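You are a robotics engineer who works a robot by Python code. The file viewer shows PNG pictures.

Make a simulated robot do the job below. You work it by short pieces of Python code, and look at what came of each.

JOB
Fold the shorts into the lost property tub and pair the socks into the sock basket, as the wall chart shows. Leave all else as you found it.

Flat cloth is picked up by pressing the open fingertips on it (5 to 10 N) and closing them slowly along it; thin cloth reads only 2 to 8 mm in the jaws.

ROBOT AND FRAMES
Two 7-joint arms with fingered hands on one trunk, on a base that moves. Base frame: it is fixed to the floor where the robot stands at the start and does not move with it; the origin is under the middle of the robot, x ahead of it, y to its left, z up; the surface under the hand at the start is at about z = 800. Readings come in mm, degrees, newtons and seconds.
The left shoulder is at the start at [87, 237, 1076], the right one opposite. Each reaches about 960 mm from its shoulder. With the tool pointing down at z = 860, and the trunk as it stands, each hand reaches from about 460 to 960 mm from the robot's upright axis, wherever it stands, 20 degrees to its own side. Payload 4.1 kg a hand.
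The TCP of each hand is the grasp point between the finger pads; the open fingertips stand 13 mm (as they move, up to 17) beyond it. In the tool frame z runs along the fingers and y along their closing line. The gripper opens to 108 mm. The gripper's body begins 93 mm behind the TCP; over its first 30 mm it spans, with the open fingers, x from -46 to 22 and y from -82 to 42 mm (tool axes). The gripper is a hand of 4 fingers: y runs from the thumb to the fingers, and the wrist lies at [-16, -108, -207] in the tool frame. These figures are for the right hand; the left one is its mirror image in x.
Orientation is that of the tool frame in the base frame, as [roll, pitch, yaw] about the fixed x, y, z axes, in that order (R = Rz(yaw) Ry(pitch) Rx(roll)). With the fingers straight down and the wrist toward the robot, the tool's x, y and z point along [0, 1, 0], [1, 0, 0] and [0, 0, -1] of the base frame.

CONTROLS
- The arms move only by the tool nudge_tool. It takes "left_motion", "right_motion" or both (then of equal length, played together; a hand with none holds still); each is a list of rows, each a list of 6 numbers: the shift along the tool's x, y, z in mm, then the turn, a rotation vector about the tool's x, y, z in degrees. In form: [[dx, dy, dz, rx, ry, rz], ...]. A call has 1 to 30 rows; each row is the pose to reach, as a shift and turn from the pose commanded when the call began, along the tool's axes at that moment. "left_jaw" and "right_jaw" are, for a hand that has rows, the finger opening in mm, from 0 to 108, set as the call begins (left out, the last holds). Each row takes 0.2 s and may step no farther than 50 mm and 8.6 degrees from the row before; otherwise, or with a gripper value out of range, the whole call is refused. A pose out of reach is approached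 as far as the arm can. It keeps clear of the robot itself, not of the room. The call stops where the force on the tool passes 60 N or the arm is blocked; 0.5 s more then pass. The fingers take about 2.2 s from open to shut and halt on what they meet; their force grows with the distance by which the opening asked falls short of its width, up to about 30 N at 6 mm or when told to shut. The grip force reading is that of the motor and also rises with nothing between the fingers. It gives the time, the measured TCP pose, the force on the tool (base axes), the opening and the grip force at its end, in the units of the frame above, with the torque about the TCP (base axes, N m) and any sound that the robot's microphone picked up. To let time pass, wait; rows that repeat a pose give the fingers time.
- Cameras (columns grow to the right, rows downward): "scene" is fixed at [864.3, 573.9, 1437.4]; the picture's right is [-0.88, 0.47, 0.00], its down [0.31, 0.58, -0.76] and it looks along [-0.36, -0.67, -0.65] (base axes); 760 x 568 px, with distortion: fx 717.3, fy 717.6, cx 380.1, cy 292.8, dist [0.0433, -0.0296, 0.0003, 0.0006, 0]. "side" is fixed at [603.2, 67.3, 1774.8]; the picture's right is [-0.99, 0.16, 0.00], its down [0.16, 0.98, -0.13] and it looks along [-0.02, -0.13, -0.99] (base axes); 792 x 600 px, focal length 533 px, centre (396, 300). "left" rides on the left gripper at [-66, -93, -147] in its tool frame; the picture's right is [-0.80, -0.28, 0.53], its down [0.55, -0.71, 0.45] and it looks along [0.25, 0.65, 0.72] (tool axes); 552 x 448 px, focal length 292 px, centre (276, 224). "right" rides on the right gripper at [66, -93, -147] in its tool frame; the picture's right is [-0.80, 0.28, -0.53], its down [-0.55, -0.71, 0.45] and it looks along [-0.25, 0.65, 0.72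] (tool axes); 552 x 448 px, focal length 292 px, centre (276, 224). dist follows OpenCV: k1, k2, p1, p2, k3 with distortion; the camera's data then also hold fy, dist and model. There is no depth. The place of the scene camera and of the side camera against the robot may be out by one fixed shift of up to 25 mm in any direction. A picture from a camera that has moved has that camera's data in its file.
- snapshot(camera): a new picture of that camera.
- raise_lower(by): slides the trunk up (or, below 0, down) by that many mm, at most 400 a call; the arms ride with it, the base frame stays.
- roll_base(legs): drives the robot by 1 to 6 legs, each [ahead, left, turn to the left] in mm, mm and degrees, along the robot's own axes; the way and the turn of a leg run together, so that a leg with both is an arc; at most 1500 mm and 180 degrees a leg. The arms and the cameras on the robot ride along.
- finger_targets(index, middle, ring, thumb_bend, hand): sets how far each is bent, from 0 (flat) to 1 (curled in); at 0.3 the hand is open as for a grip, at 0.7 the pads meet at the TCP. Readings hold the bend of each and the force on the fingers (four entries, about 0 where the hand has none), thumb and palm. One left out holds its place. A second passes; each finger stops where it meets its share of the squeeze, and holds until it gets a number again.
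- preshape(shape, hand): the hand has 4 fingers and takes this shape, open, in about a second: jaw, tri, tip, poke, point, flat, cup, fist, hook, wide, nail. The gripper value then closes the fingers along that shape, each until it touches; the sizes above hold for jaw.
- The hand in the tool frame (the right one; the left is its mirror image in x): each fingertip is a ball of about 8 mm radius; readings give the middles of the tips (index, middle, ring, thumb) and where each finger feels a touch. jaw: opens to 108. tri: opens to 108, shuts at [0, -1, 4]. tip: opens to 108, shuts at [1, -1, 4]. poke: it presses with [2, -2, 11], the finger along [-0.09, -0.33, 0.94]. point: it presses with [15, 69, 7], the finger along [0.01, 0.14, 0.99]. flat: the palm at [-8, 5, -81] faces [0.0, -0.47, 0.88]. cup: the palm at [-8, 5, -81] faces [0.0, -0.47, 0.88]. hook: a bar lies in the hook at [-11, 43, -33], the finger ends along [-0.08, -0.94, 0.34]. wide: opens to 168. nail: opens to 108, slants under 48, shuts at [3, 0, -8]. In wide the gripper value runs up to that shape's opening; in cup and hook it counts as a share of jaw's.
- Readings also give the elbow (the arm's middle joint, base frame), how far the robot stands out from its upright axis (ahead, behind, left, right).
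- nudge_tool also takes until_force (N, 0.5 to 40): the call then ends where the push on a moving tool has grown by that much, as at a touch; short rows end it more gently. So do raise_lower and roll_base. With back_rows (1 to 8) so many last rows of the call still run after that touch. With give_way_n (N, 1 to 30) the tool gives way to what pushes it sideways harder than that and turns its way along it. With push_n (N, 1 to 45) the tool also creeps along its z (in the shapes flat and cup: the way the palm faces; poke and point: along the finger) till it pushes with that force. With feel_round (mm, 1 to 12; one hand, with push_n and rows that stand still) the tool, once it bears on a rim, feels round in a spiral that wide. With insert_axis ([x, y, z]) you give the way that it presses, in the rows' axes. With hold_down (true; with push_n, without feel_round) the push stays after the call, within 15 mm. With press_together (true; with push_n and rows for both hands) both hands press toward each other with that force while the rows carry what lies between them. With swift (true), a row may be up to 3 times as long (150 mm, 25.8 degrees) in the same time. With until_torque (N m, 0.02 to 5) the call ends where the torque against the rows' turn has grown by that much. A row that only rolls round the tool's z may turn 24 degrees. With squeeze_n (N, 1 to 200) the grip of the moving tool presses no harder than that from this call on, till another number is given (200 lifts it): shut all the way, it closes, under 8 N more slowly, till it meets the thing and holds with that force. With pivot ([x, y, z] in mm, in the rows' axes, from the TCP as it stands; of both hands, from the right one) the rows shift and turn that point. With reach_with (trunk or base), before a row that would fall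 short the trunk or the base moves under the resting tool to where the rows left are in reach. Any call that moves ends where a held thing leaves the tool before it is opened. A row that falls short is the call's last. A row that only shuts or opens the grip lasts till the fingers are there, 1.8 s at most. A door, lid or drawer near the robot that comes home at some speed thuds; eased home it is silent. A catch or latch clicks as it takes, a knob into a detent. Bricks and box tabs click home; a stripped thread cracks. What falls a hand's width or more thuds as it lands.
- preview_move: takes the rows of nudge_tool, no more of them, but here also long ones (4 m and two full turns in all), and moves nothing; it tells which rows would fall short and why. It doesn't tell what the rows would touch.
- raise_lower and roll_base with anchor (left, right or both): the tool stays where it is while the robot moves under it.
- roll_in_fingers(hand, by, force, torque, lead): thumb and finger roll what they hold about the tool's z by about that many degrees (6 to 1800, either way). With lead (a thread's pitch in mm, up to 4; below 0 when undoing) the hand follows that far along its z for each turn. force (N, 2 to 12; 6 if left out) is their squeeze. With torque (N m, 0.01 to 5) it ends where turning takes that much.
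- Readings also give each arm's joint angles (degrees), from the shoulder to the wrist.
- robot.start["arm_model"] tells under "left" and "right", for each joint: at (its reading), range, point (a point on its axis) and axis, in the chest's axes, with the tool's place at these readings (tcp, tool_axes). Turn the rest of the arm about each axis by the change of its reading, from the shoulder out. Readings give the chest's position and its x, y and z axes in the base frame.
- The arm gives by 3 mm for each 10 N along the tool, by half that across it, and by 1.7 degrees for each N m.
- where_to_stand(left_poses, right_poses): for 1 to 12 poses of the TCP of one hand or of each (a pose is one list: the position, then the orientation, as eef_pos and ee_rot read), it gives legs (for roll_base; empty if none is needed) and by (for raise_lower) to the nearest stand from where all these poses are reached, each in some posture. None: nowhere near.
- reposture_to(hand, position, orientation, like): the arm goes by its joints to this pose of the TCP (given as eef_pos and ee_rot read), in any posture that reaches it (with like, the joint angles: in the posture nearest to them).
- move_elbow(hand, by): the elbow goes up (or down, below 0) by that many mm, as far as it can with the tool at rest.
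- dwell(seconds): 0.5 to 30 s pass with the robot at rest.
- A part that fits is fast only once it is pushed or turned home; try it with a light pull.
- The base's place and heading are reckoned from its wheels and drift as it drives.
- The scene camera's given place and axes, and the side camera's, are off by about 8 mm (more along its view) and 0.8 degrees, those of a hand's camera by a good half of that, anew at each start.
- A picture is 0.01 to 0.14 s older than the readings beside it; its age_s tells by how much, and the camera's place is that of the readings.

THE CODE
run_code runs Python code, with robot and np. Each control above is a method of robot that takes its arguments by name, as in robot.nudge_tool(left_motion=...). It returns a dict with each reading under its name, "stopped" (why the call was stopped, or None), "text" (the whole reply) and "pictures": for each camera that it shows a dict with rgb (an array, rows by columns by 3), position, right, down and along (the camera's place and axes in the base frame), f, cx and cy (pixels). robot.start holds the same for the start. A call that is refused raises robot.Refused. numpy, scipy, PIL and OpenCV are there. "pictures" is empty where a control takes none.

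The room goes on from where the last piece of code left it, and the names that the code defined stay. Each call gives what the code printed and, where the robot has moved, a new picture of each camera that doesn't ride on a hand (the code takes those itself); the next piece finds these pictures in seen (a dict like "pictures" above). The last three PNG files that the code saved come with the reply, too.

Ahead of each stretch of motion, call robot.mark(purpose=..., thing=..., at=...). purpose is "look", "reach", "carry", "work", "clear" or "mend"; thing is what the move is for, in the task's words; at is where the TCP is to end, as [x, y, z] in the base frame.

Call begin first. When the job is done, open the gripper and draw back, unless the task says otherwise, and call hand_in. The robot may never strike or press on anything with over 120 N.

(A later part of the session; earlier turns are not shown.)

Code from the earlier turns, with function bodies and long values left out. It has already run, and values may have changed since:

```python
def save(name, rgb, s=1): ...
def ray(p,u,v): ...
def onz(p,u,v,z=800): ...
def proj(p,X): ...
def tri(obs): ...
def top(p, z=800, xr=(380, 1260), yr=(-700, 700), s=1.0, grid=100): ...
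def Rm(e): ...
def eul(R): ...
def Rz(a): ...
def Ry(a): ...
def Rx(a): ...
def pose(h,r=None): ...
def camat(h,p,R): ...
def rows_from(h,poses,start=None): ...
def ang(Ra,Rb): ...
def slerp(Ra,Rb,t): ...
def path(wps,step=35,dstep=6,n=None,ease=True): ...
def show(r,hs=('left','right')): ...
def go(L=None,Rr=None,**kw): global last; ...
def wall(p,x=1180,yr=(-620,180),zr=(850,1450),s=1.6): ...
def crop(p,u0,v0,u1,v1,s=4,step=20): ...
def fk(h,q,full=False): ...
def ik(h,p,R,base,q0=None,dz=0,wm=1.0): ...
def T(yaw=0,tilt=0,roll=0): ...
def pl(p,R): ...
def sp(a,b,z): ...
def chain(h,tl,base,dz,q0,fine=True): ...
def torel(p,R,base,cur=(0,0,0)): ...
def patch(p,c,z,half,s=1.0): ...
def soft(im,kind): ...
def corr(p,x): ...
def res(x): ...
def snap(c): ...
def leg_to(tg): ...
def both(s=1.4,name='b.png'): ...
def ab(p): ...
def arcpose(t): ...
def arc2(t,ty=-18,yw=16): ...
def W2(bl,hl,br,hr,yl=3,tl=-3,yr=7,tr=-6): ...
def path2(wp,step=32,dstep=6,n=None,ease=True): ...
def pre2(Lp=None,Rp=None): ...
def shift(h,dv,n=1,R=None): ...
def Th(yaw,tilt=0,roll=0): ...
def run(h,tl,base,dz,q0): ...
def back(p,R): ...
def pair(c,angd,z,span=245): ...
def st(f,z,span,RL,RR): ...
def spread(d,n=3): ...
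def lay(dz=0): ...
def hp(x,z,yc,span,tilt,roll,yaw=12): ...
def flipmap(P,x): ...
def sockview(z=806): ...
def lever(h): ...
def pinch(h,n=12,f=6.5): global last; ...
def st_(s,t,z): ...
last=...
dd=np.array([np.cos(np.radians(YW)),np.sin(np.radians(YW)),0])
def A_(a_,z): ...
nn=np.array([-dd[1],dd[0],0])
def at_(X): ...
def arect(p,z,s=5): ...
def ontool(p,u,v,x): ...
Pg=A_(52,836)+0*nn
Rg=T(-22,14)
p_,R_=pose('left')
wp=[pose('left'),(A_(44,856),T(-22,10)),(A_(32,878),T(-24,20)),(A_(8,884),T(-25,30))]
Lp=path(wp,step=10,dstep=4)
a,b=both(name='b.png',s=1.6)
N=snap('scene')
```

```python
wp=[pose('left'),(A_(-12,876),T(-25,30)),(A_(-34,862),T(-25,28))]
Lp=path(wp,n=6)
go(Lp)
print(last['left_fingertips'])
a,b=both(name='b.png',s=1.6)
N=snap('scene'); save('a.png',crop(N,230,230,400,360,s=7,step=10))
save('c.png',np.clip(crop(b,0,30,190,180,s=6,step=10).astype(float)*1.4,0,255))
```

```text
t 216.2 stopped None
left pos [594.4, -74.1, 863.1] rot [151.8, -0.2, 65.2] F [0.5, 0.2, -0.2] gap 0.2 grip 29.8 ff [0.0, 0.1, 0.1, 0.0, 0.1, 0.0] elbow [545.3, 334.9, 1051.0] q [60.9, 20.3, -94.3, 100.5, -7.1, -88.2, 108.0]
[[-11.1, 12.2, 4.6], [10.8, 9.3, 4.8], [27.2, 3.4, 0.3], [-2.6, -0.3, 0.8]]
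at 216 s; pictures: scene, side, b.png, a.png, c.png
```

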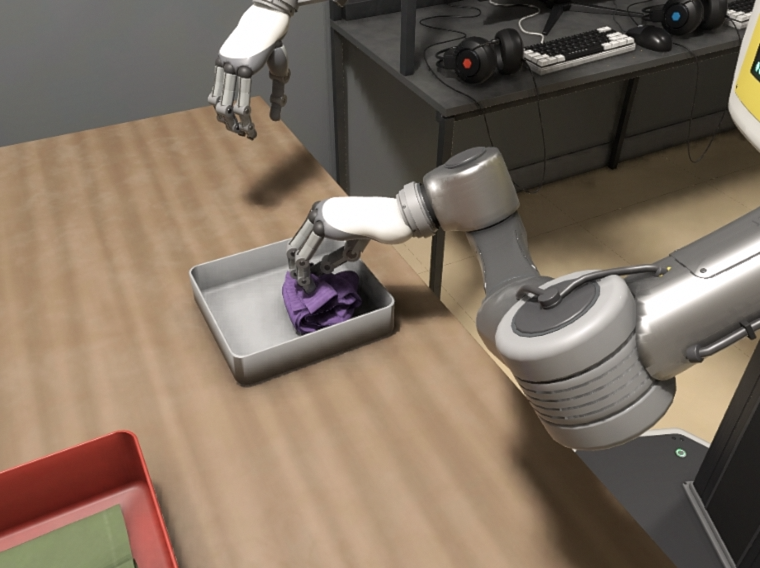

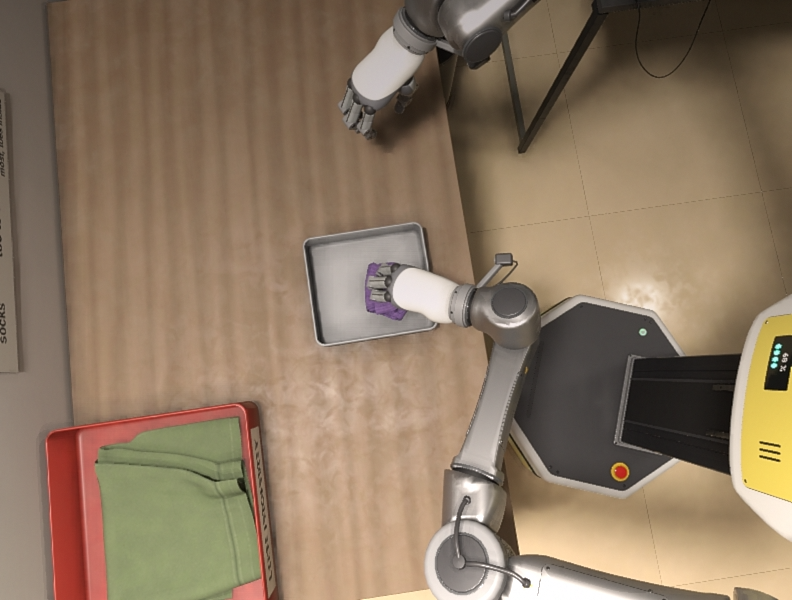

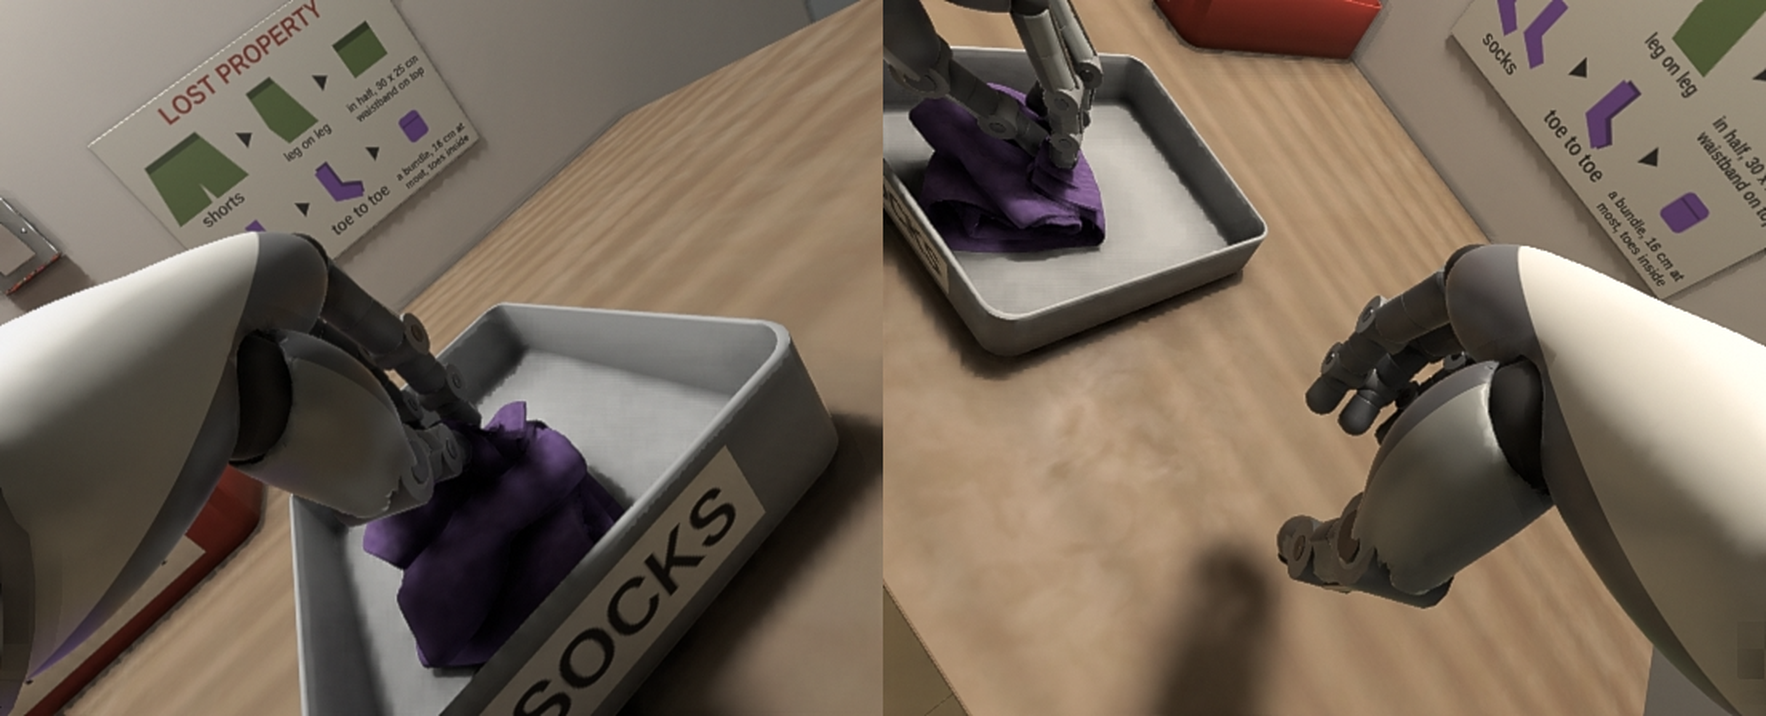

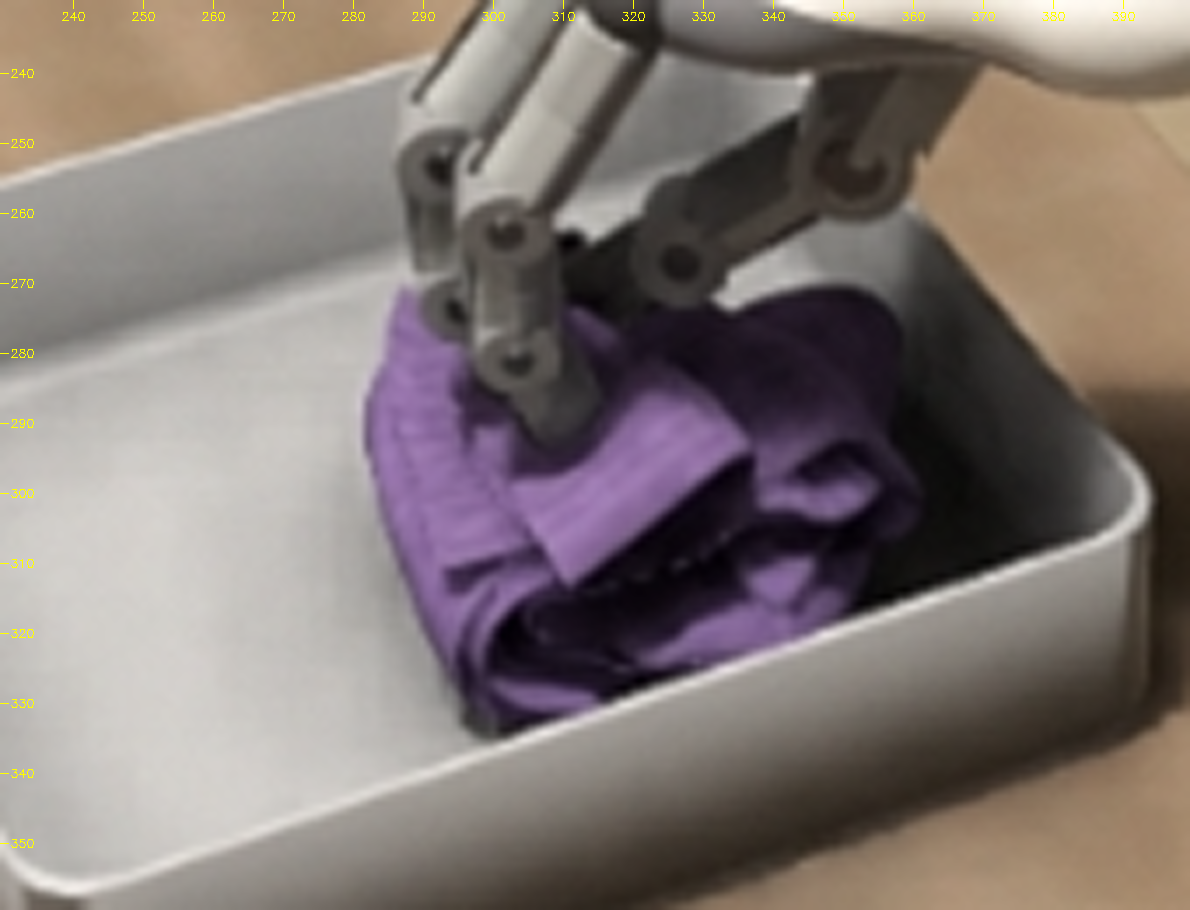

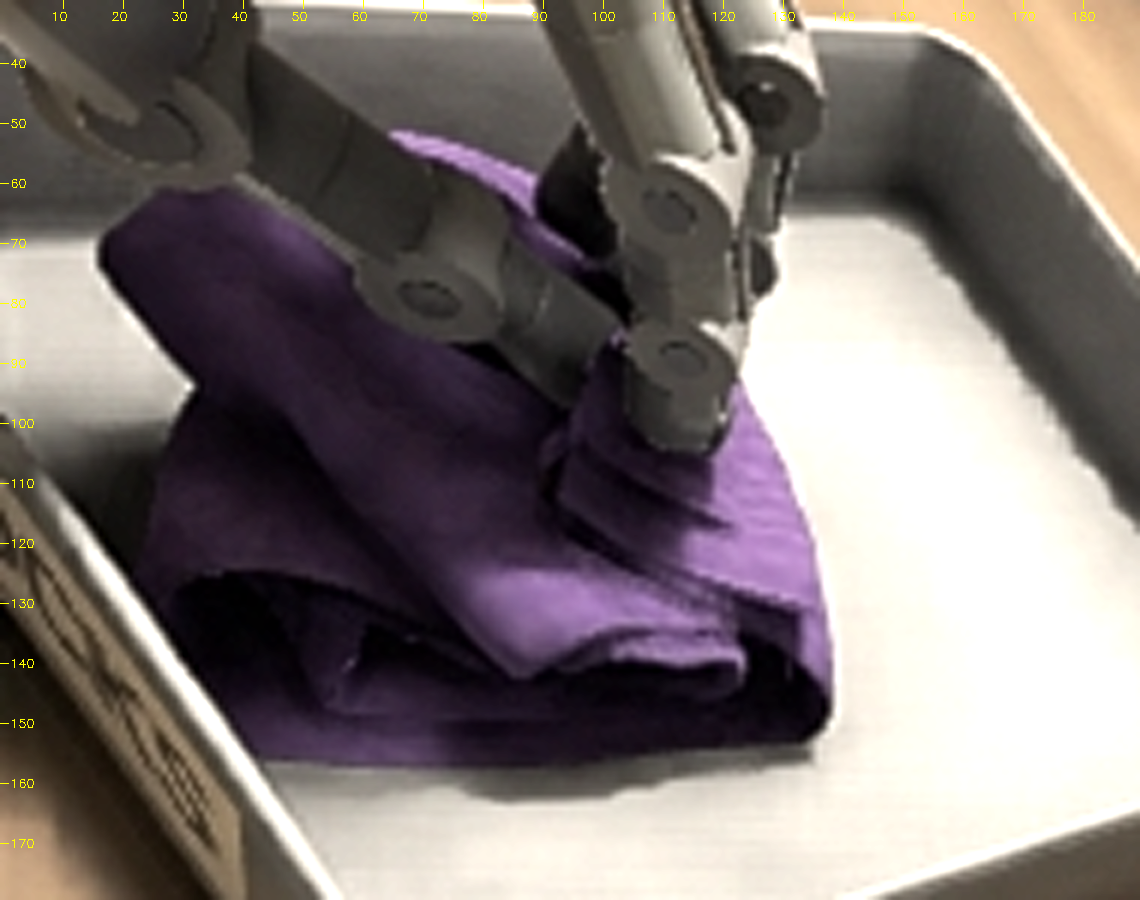

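```python
wp=[pose('left'),(np.array([628,-86,877.]),T(-18,28)),(np.array([675,-92,880.]),T(-5,28)),(np.array([709,-92,879.]),T(3,28))]
Lp=path(wp,step=13,dstep=4)
print(len(Lp))
if pre2(Lp):
    robot.mark(purpose='mend',thing='socks',at=[709.,-92.,872.])
    go(Lp)
    print(last['left_fingertips'])
    a,b=both(name='b.png',s=1.6)
    N=snap('scene'); save('a.png',crop(N,170,230,350,365,s=7,step=10))
    save('c.png',np.clip(crop(b,70,30,270,180,s=6,step=10).astype(float)*1.4,0,255))
```

```text
11
every row is in reach
t 218.9 stopped None
left pos [709.4, -93.8, 878.9] rot [152.3, 0.2, 92.6] F [-0.1, -0.7, 0.4] gap 0.2 grip 30.2 ff [0.0, 0.0, 0.0, 0.1, 0.0, 0.0] elbow [521.4, 254.8, 1065.8] q [65.2, 8.7, -84.9, 72.7, 5.1, -95.3, 111.0]
[[-11.1, 12.2, 4.6], [11.6, 9.5, 4.8], [27.2, 3.4, 0.3], [-2.6, -0.3, 0.8]]
at 220 s; pictures: scene, side, b.png, a.png, c.png
```

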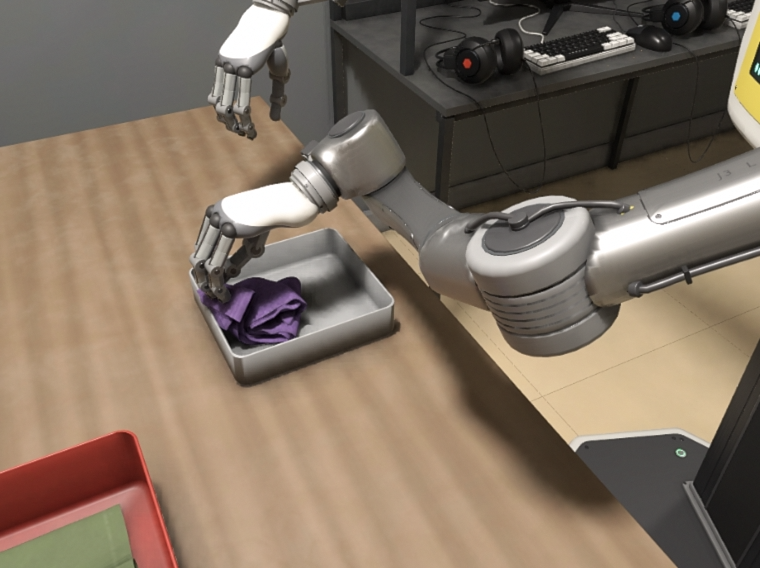

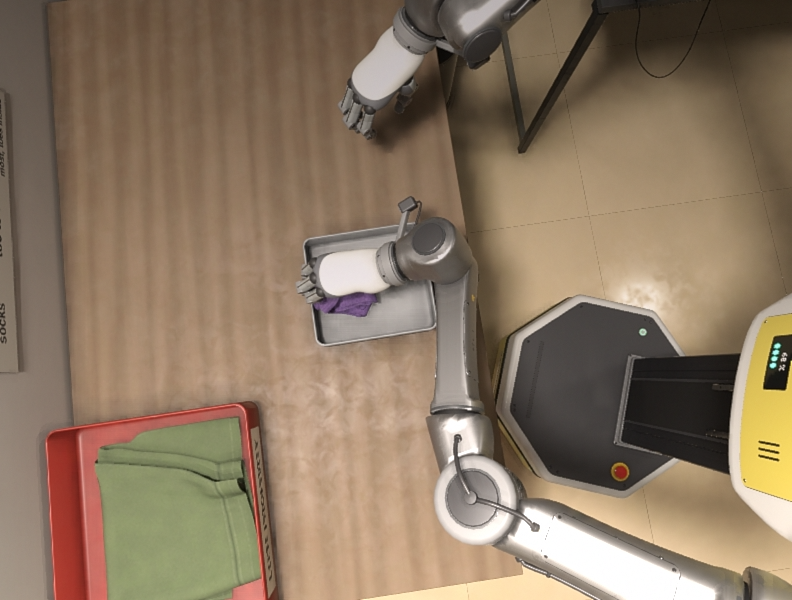

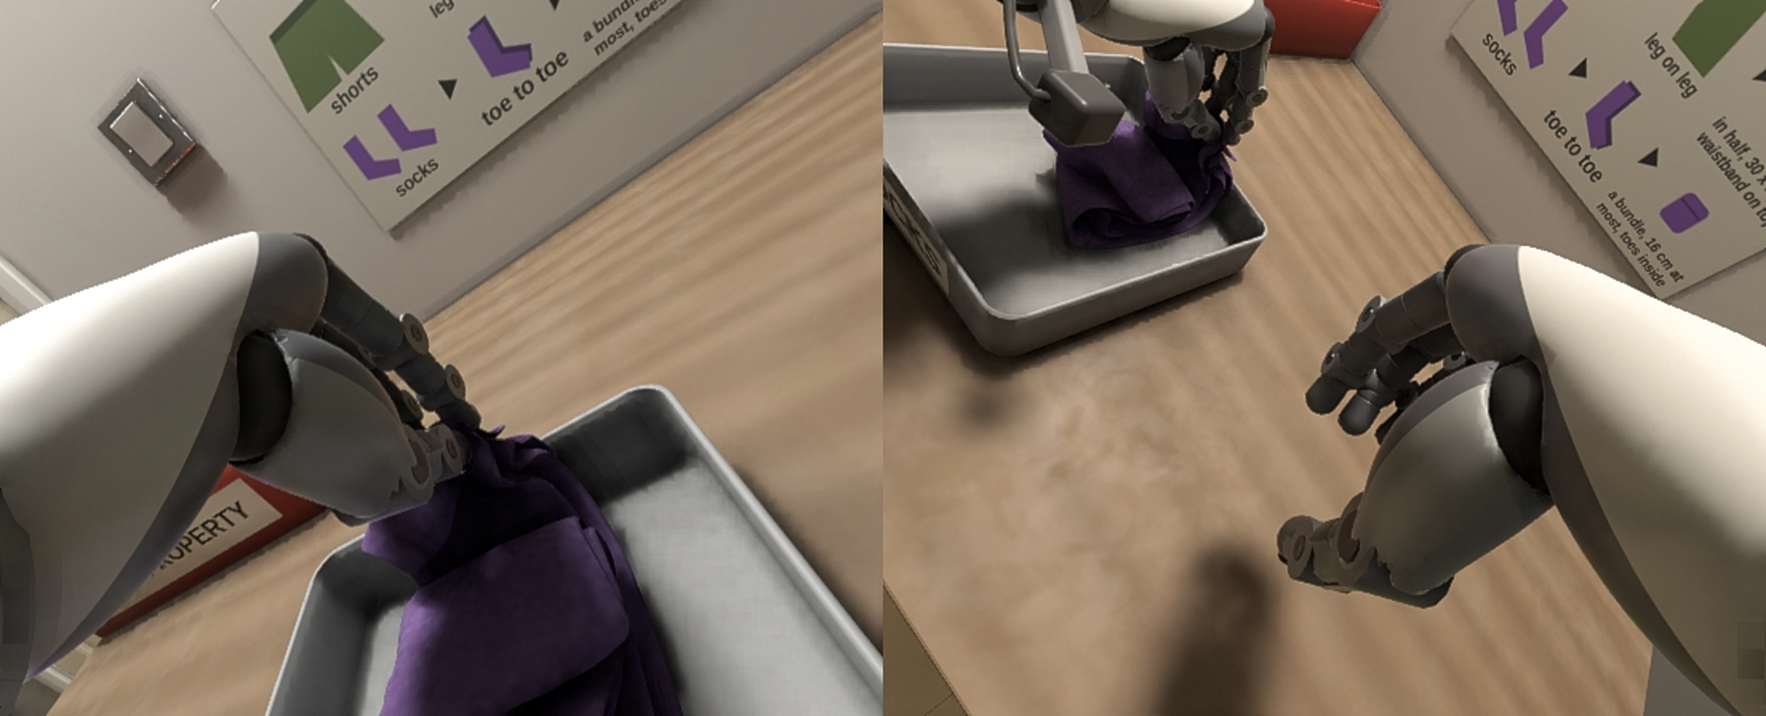

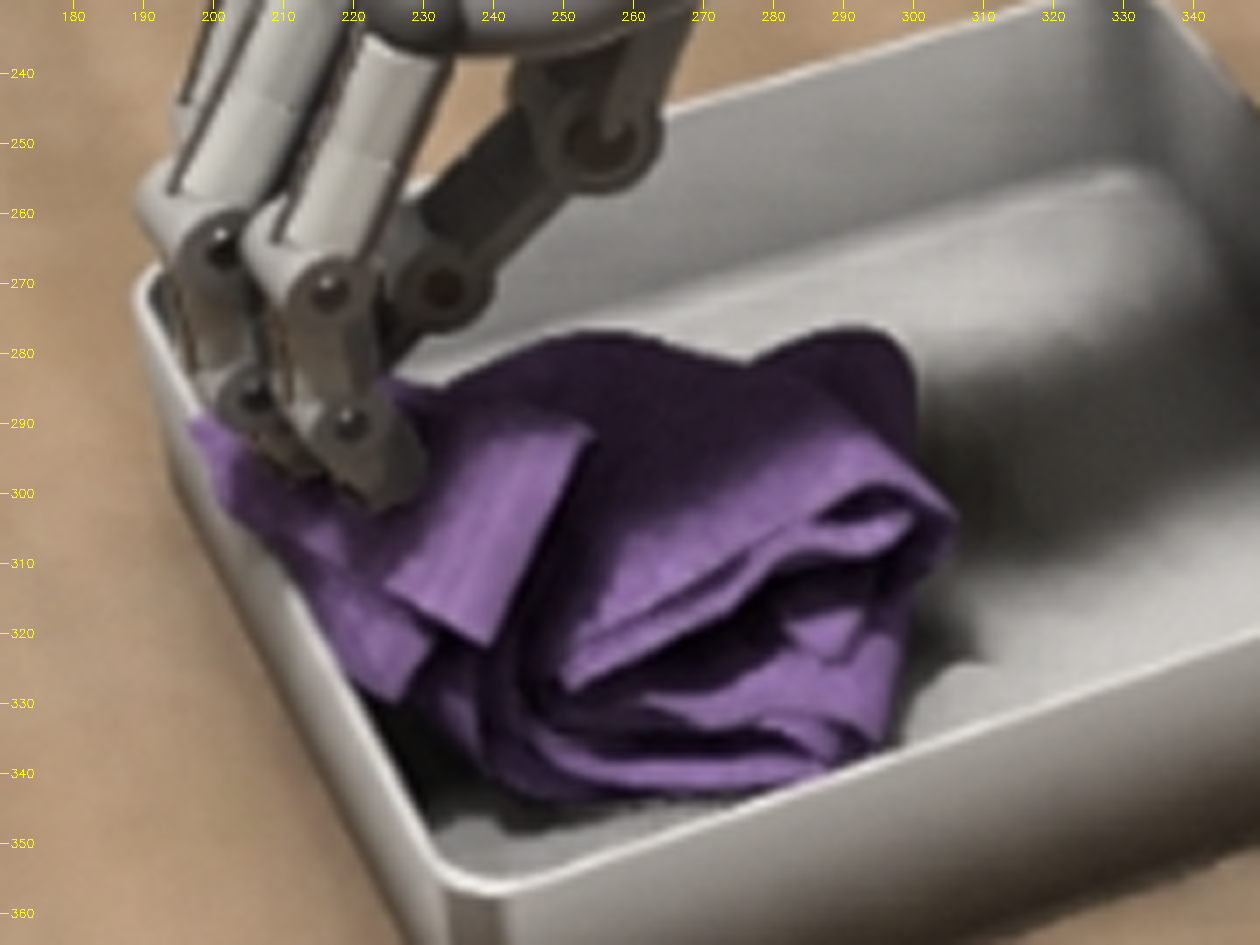

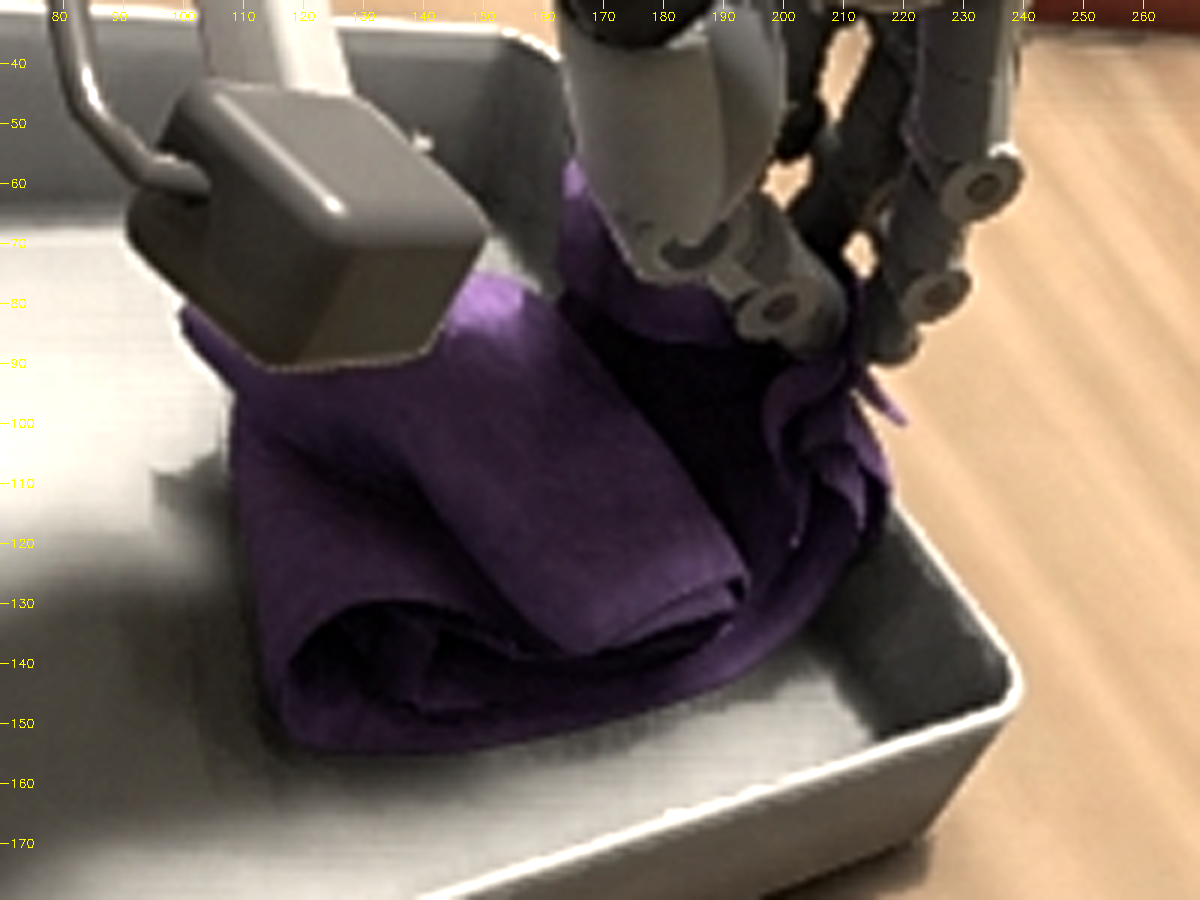

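```python
for nm,ob in [('up cuff R',[(N,197.5,289.5),(b,220.5,100)]),('ankle R',[(N,300,286),(b,118,143)]),('toefold L',[(N,306,304),(b,99.5,82)]),('crease R',[(N,236,284),(b,194,127)]),('ridge L',[(N,254,291),(b,164,57)])]:
    X,e=tri(ob); print(nm,X.round(),e)
for zz in (835,845,855): print(zz,'low cuff L',onz(N,226,329,zz).round(),'up cuff L',onz(N,239,321.5,zz).round(),'low R',onz(b,213,117,zz).round())
print('ankle L',onz(N,297,335,810).round())
S=snap('side'); save('a.png',top(S,z=845,xr=(540,790),yr=(-200,20),s=4,grid=20))
save('b.png',np.clip(crop(a,210,230,420,448,s=5,step=10).astype(float)*1.6,0,255))
```

```text
up cuff R [ 732. -113.  863.] [0.9, 0.9]
ankle R [ 601. -112.  820.] [0.7, 0.7]
toefold L [616. -50. 842.] [1.0, 1.0]
crease R [ 682. -128.  843.] [1.6, 1.6]
ridge L [678. -59. 880.] [0.1, 0.1]
835 low cuff L [718. -61. 835.] up cuff L [700. -66. 835.] low R [ 730. -116.  835.]
845 low cuff L [721. -50. 845.] up cuff L [703. -55. 845.] low R [ 720. -122.  845.]
855 low cuff L [723. -39. 855.] up cuff L [705. -44. 855.] low R [ 709. -129.  855.]
ankle L [638. -36. 810.]
at 220 s; pictures: a.png, b.png
```

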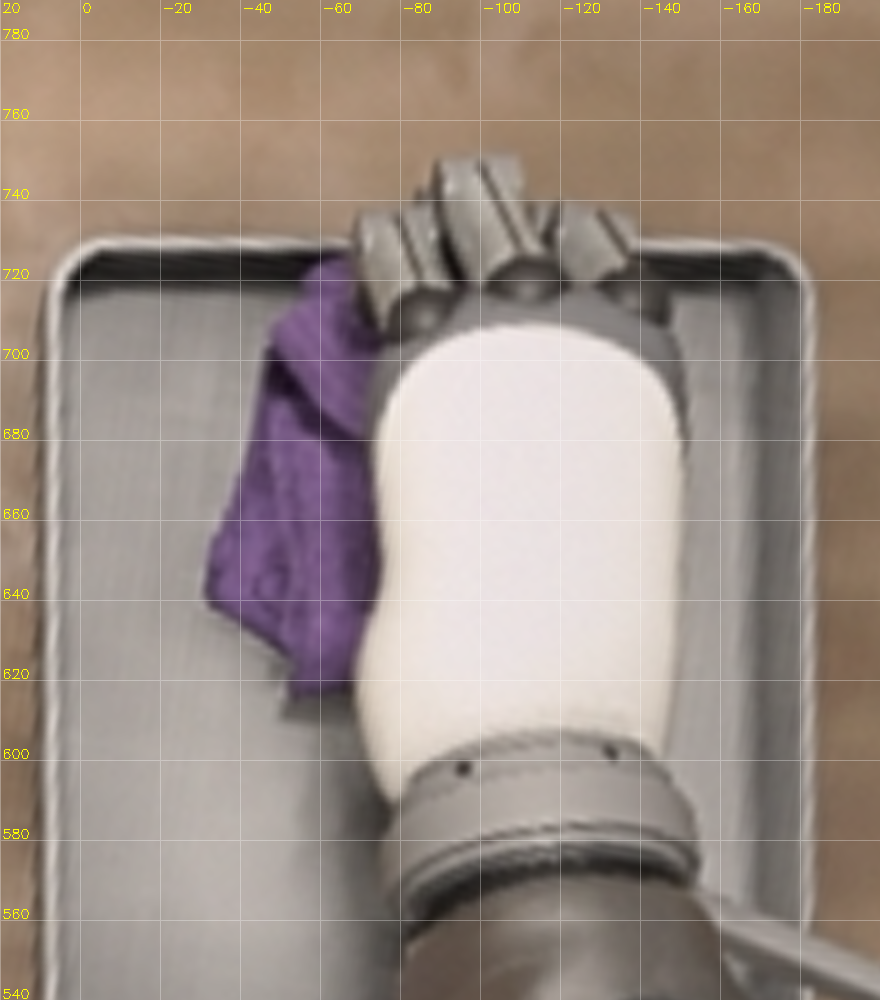

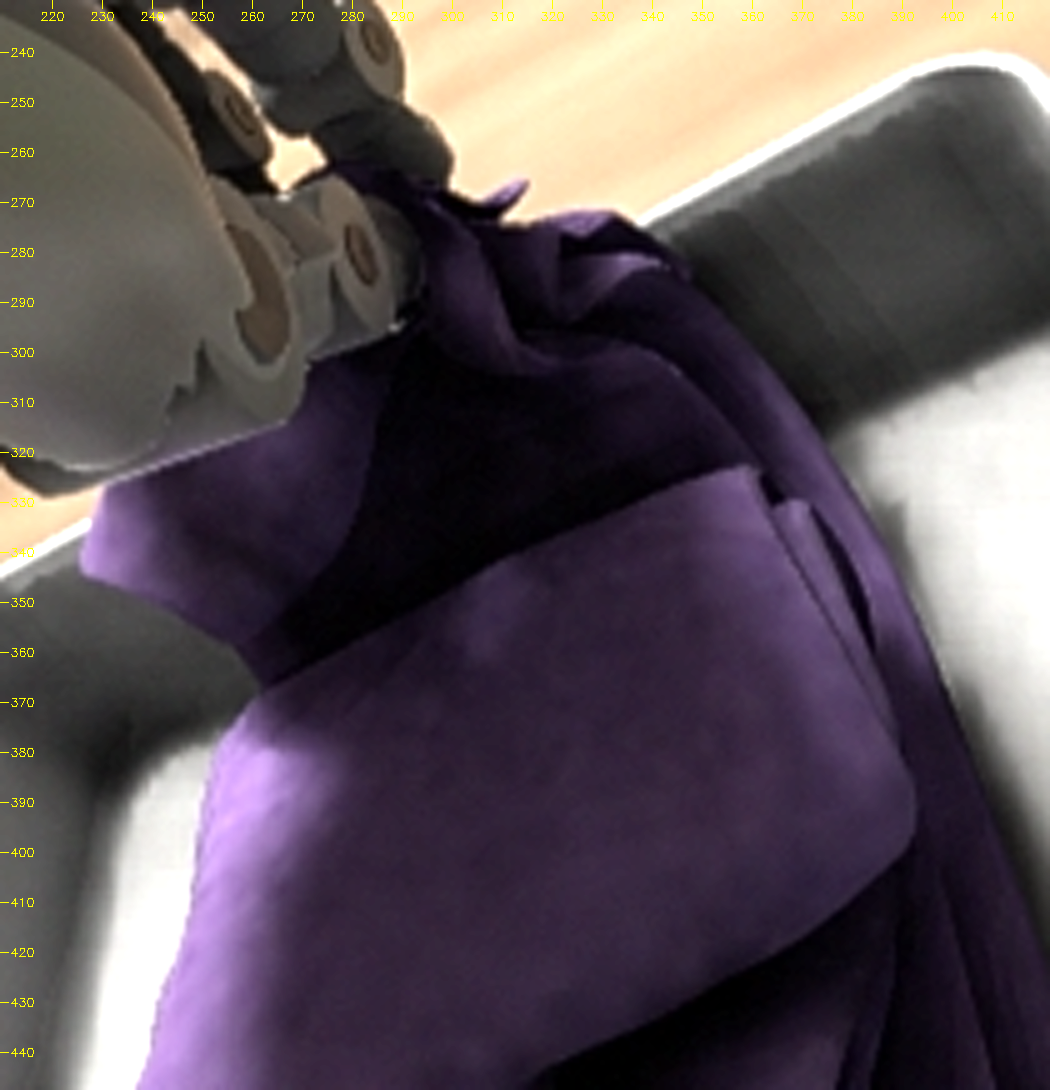

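```python
wp=[pose('left'),(np.array([718,-94,892.]),T(3,32)),(np.array([742,-94,892.]),T(3,35)),(np.array([747,-94,874.]),T(3,35))]
Lp=path(wp,step=9,dstep=4)
print(len(Lp))
if pre2(Lp):
    robot.mark(purpose='mend',thing='socks',at=[747.,-94.,874.])
    go(Lp)
    print(last['left_fingertips'])
    a,b=both(name='b.png',s=1.6)
    N=snap('scene'); save('a.png',crop(N,150,230,330,375,s=7,step=10))
    save('c.png',np.clip(crop(b,90,30,290,180,s=6,step=10).astype(float)*1.4,0,255))
```

```text
8
every row is in reach
t 221.8 stopped None
left pos [746.4, -94.3, 872.5] rot [145.0, 0.2, 93.3] F [0.3, -0.1, -0.5] gap 0.2 grip 29.7 ff [0.0, 0.1, 0.0, 0.0, 0.0, 0.1] elbow [515.9, 243.8, 1060.9] q [65.7, 7.0, -89.1, 63.4, 0.8, -90.9, 114.4]
[[-11.1, 12.2, 4.6], [11.6, 9.5, 4.8], [27.2, 3.4, 0.3], [-2.6, -0.9, 1.3]]
at 222 s; pictures: scene, side, b.png, a.png, c.png
```

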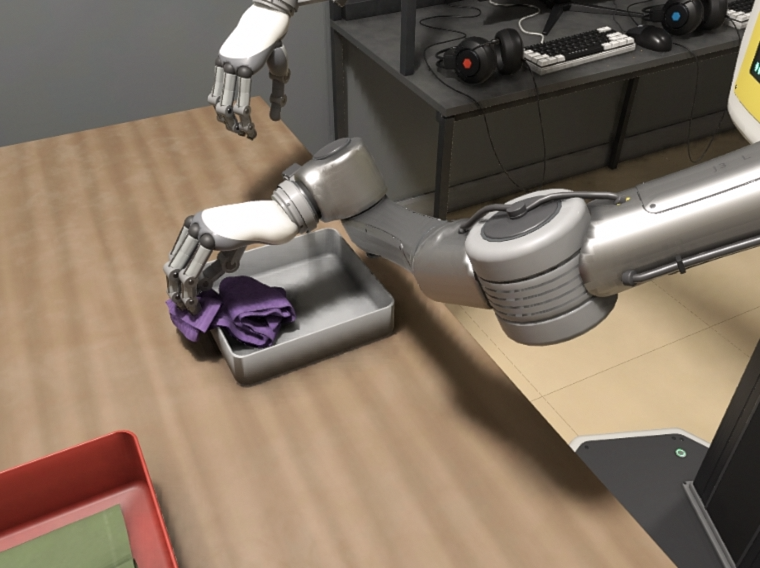

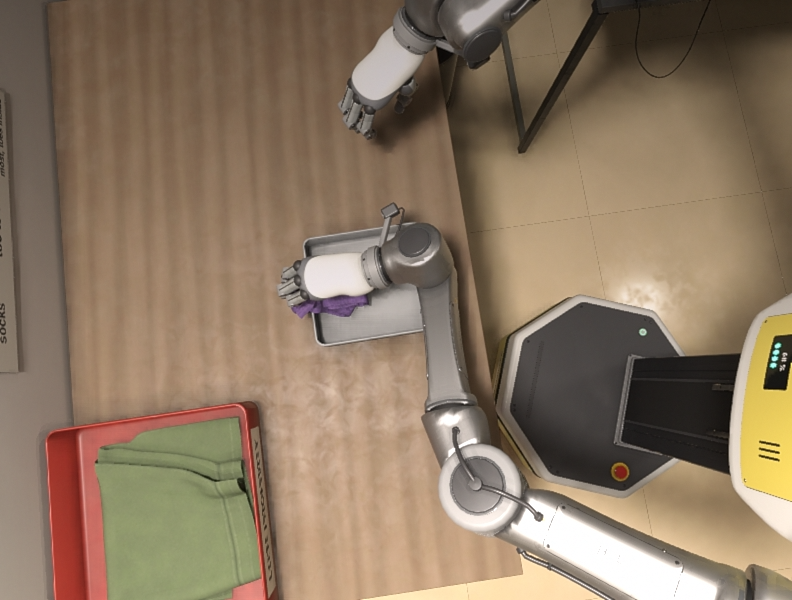

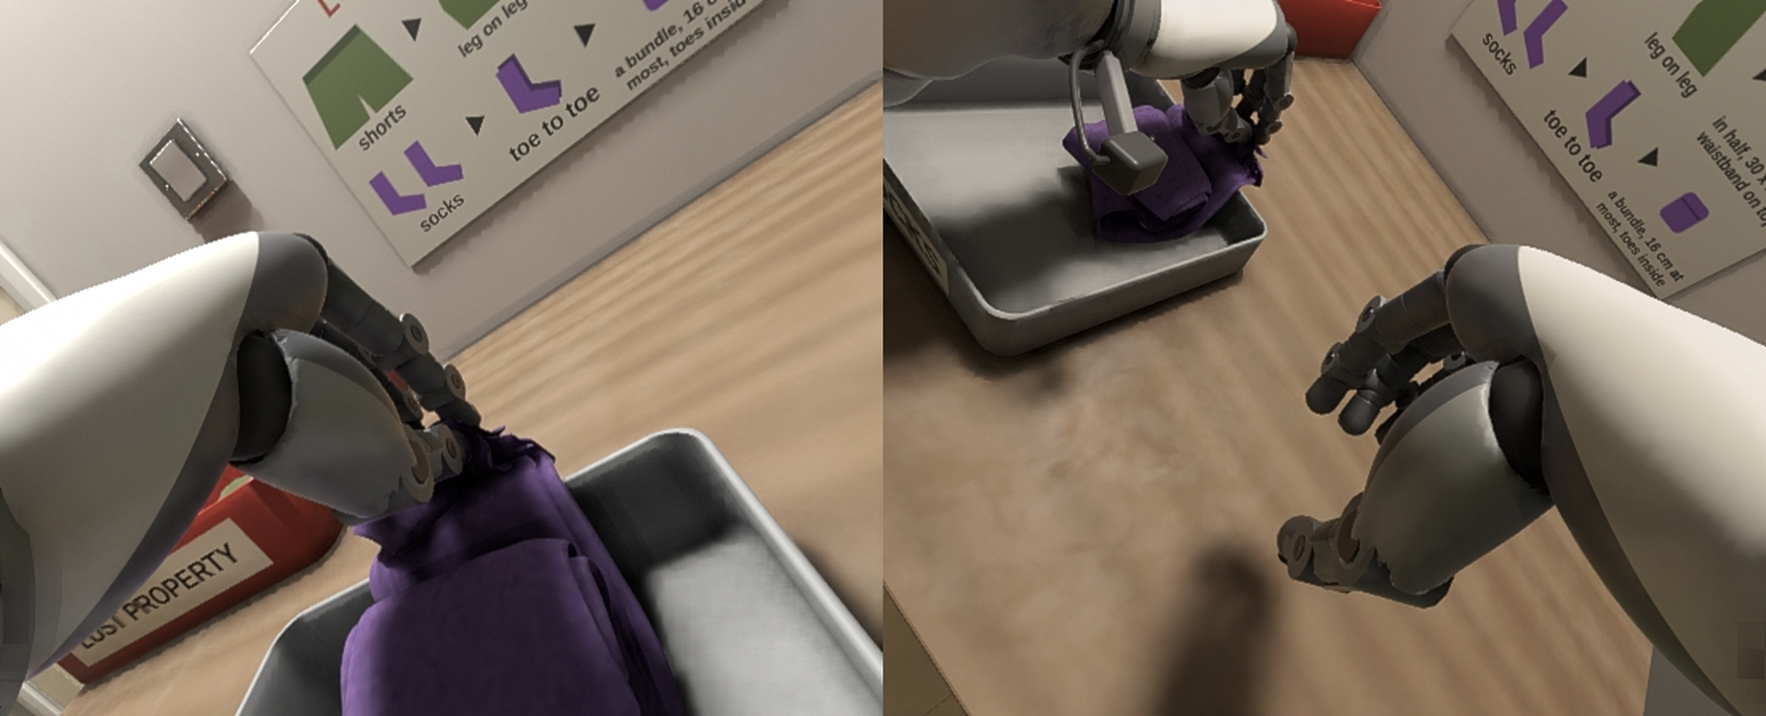

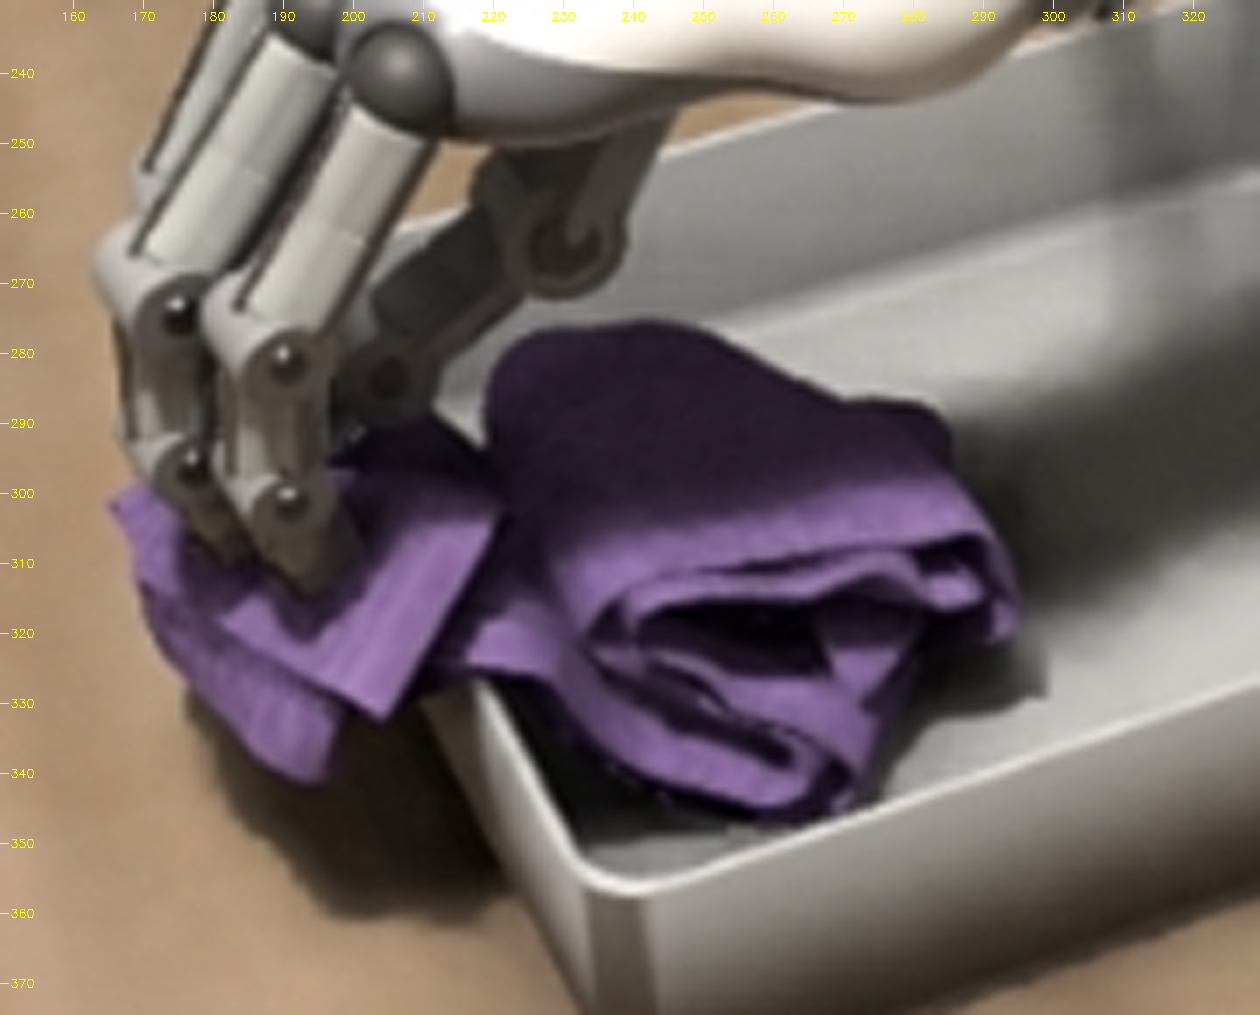

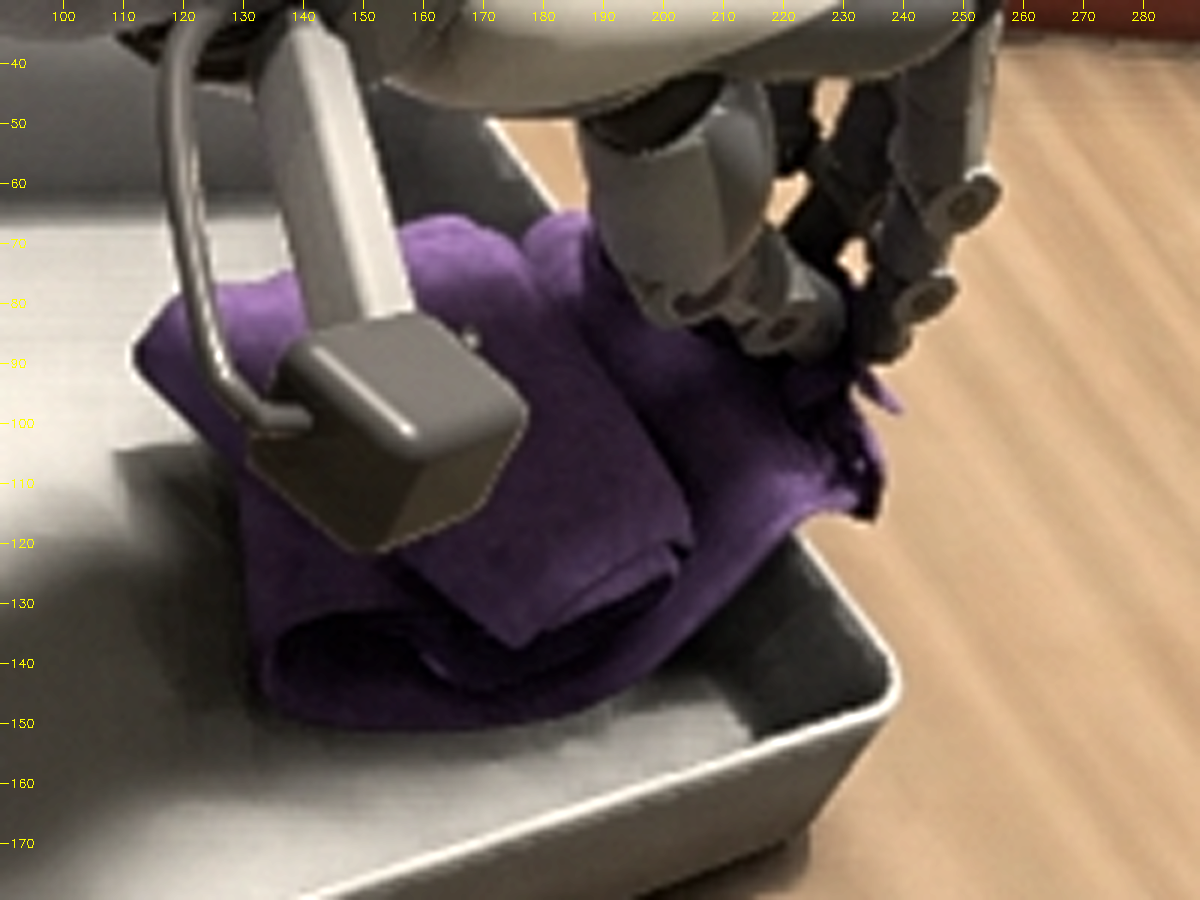

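```python
robot.mark(purpose='mend',thing='socks',at=[735.,-94.,900.])
go(path([pose('left'),(np.array([734,-94,870.]),T(3,30))],n=3))
p_,R_=pose('left')
go([(p_,R_),(p_+[0,0,1],R_)]+path([(p_+[0,0,1],R_),(np.array([738,-94,902.]),T(2,16))],n=4),left_jaw=40)
print(last['left_fingertips'])
a,b=both(name='b.png',s=1.6)
N=snap('scene'); save('a.png',crop(N,150,230,330,375,s=7,step=10))
save('c.png',np.clip(crop(b,90,30,290,180,s=6,step=10).astype(float)*1.4,0,255))
```

```text
t 222.9 stopped None
left pos [733.7, -94.0, 872.5] rot [149.8, -0.1, 92.7] F [0.8, 0.6, 1.5] gap 0.2 grip 29.5 ff [0.0, 0.0, 0.0, 0.0, 0.0, 0.0] elbow [517.5, 249.8, 1063.8] q [65.4, 7.9, -86.4, 66.8, 3.6, -91.0, 111.7]
t 225.2 stopped None
left pos [737.3, -93.6, 901.0] rot [163.9, -0.1, 92.3] F [0.0, -1.0, -0.3] gap 41.1 grip 0.1 ff [0.1, 0.0, 0.0, 0.0, 0.0, 0.1] elbow [537.9, 259.0, 1090.9] q [68.3, 11.4, -77.4, 71.9, 17.0, -90.2, 102.9]
[[-8.5, 28.3, 4.0], [9.3, 27.7, 4.2], [27.7, 27.5, -0.2], [2.7, -27.9, 2.7]]
at 225 s; pictures: scene, side, b.png, a.png, c.png
```

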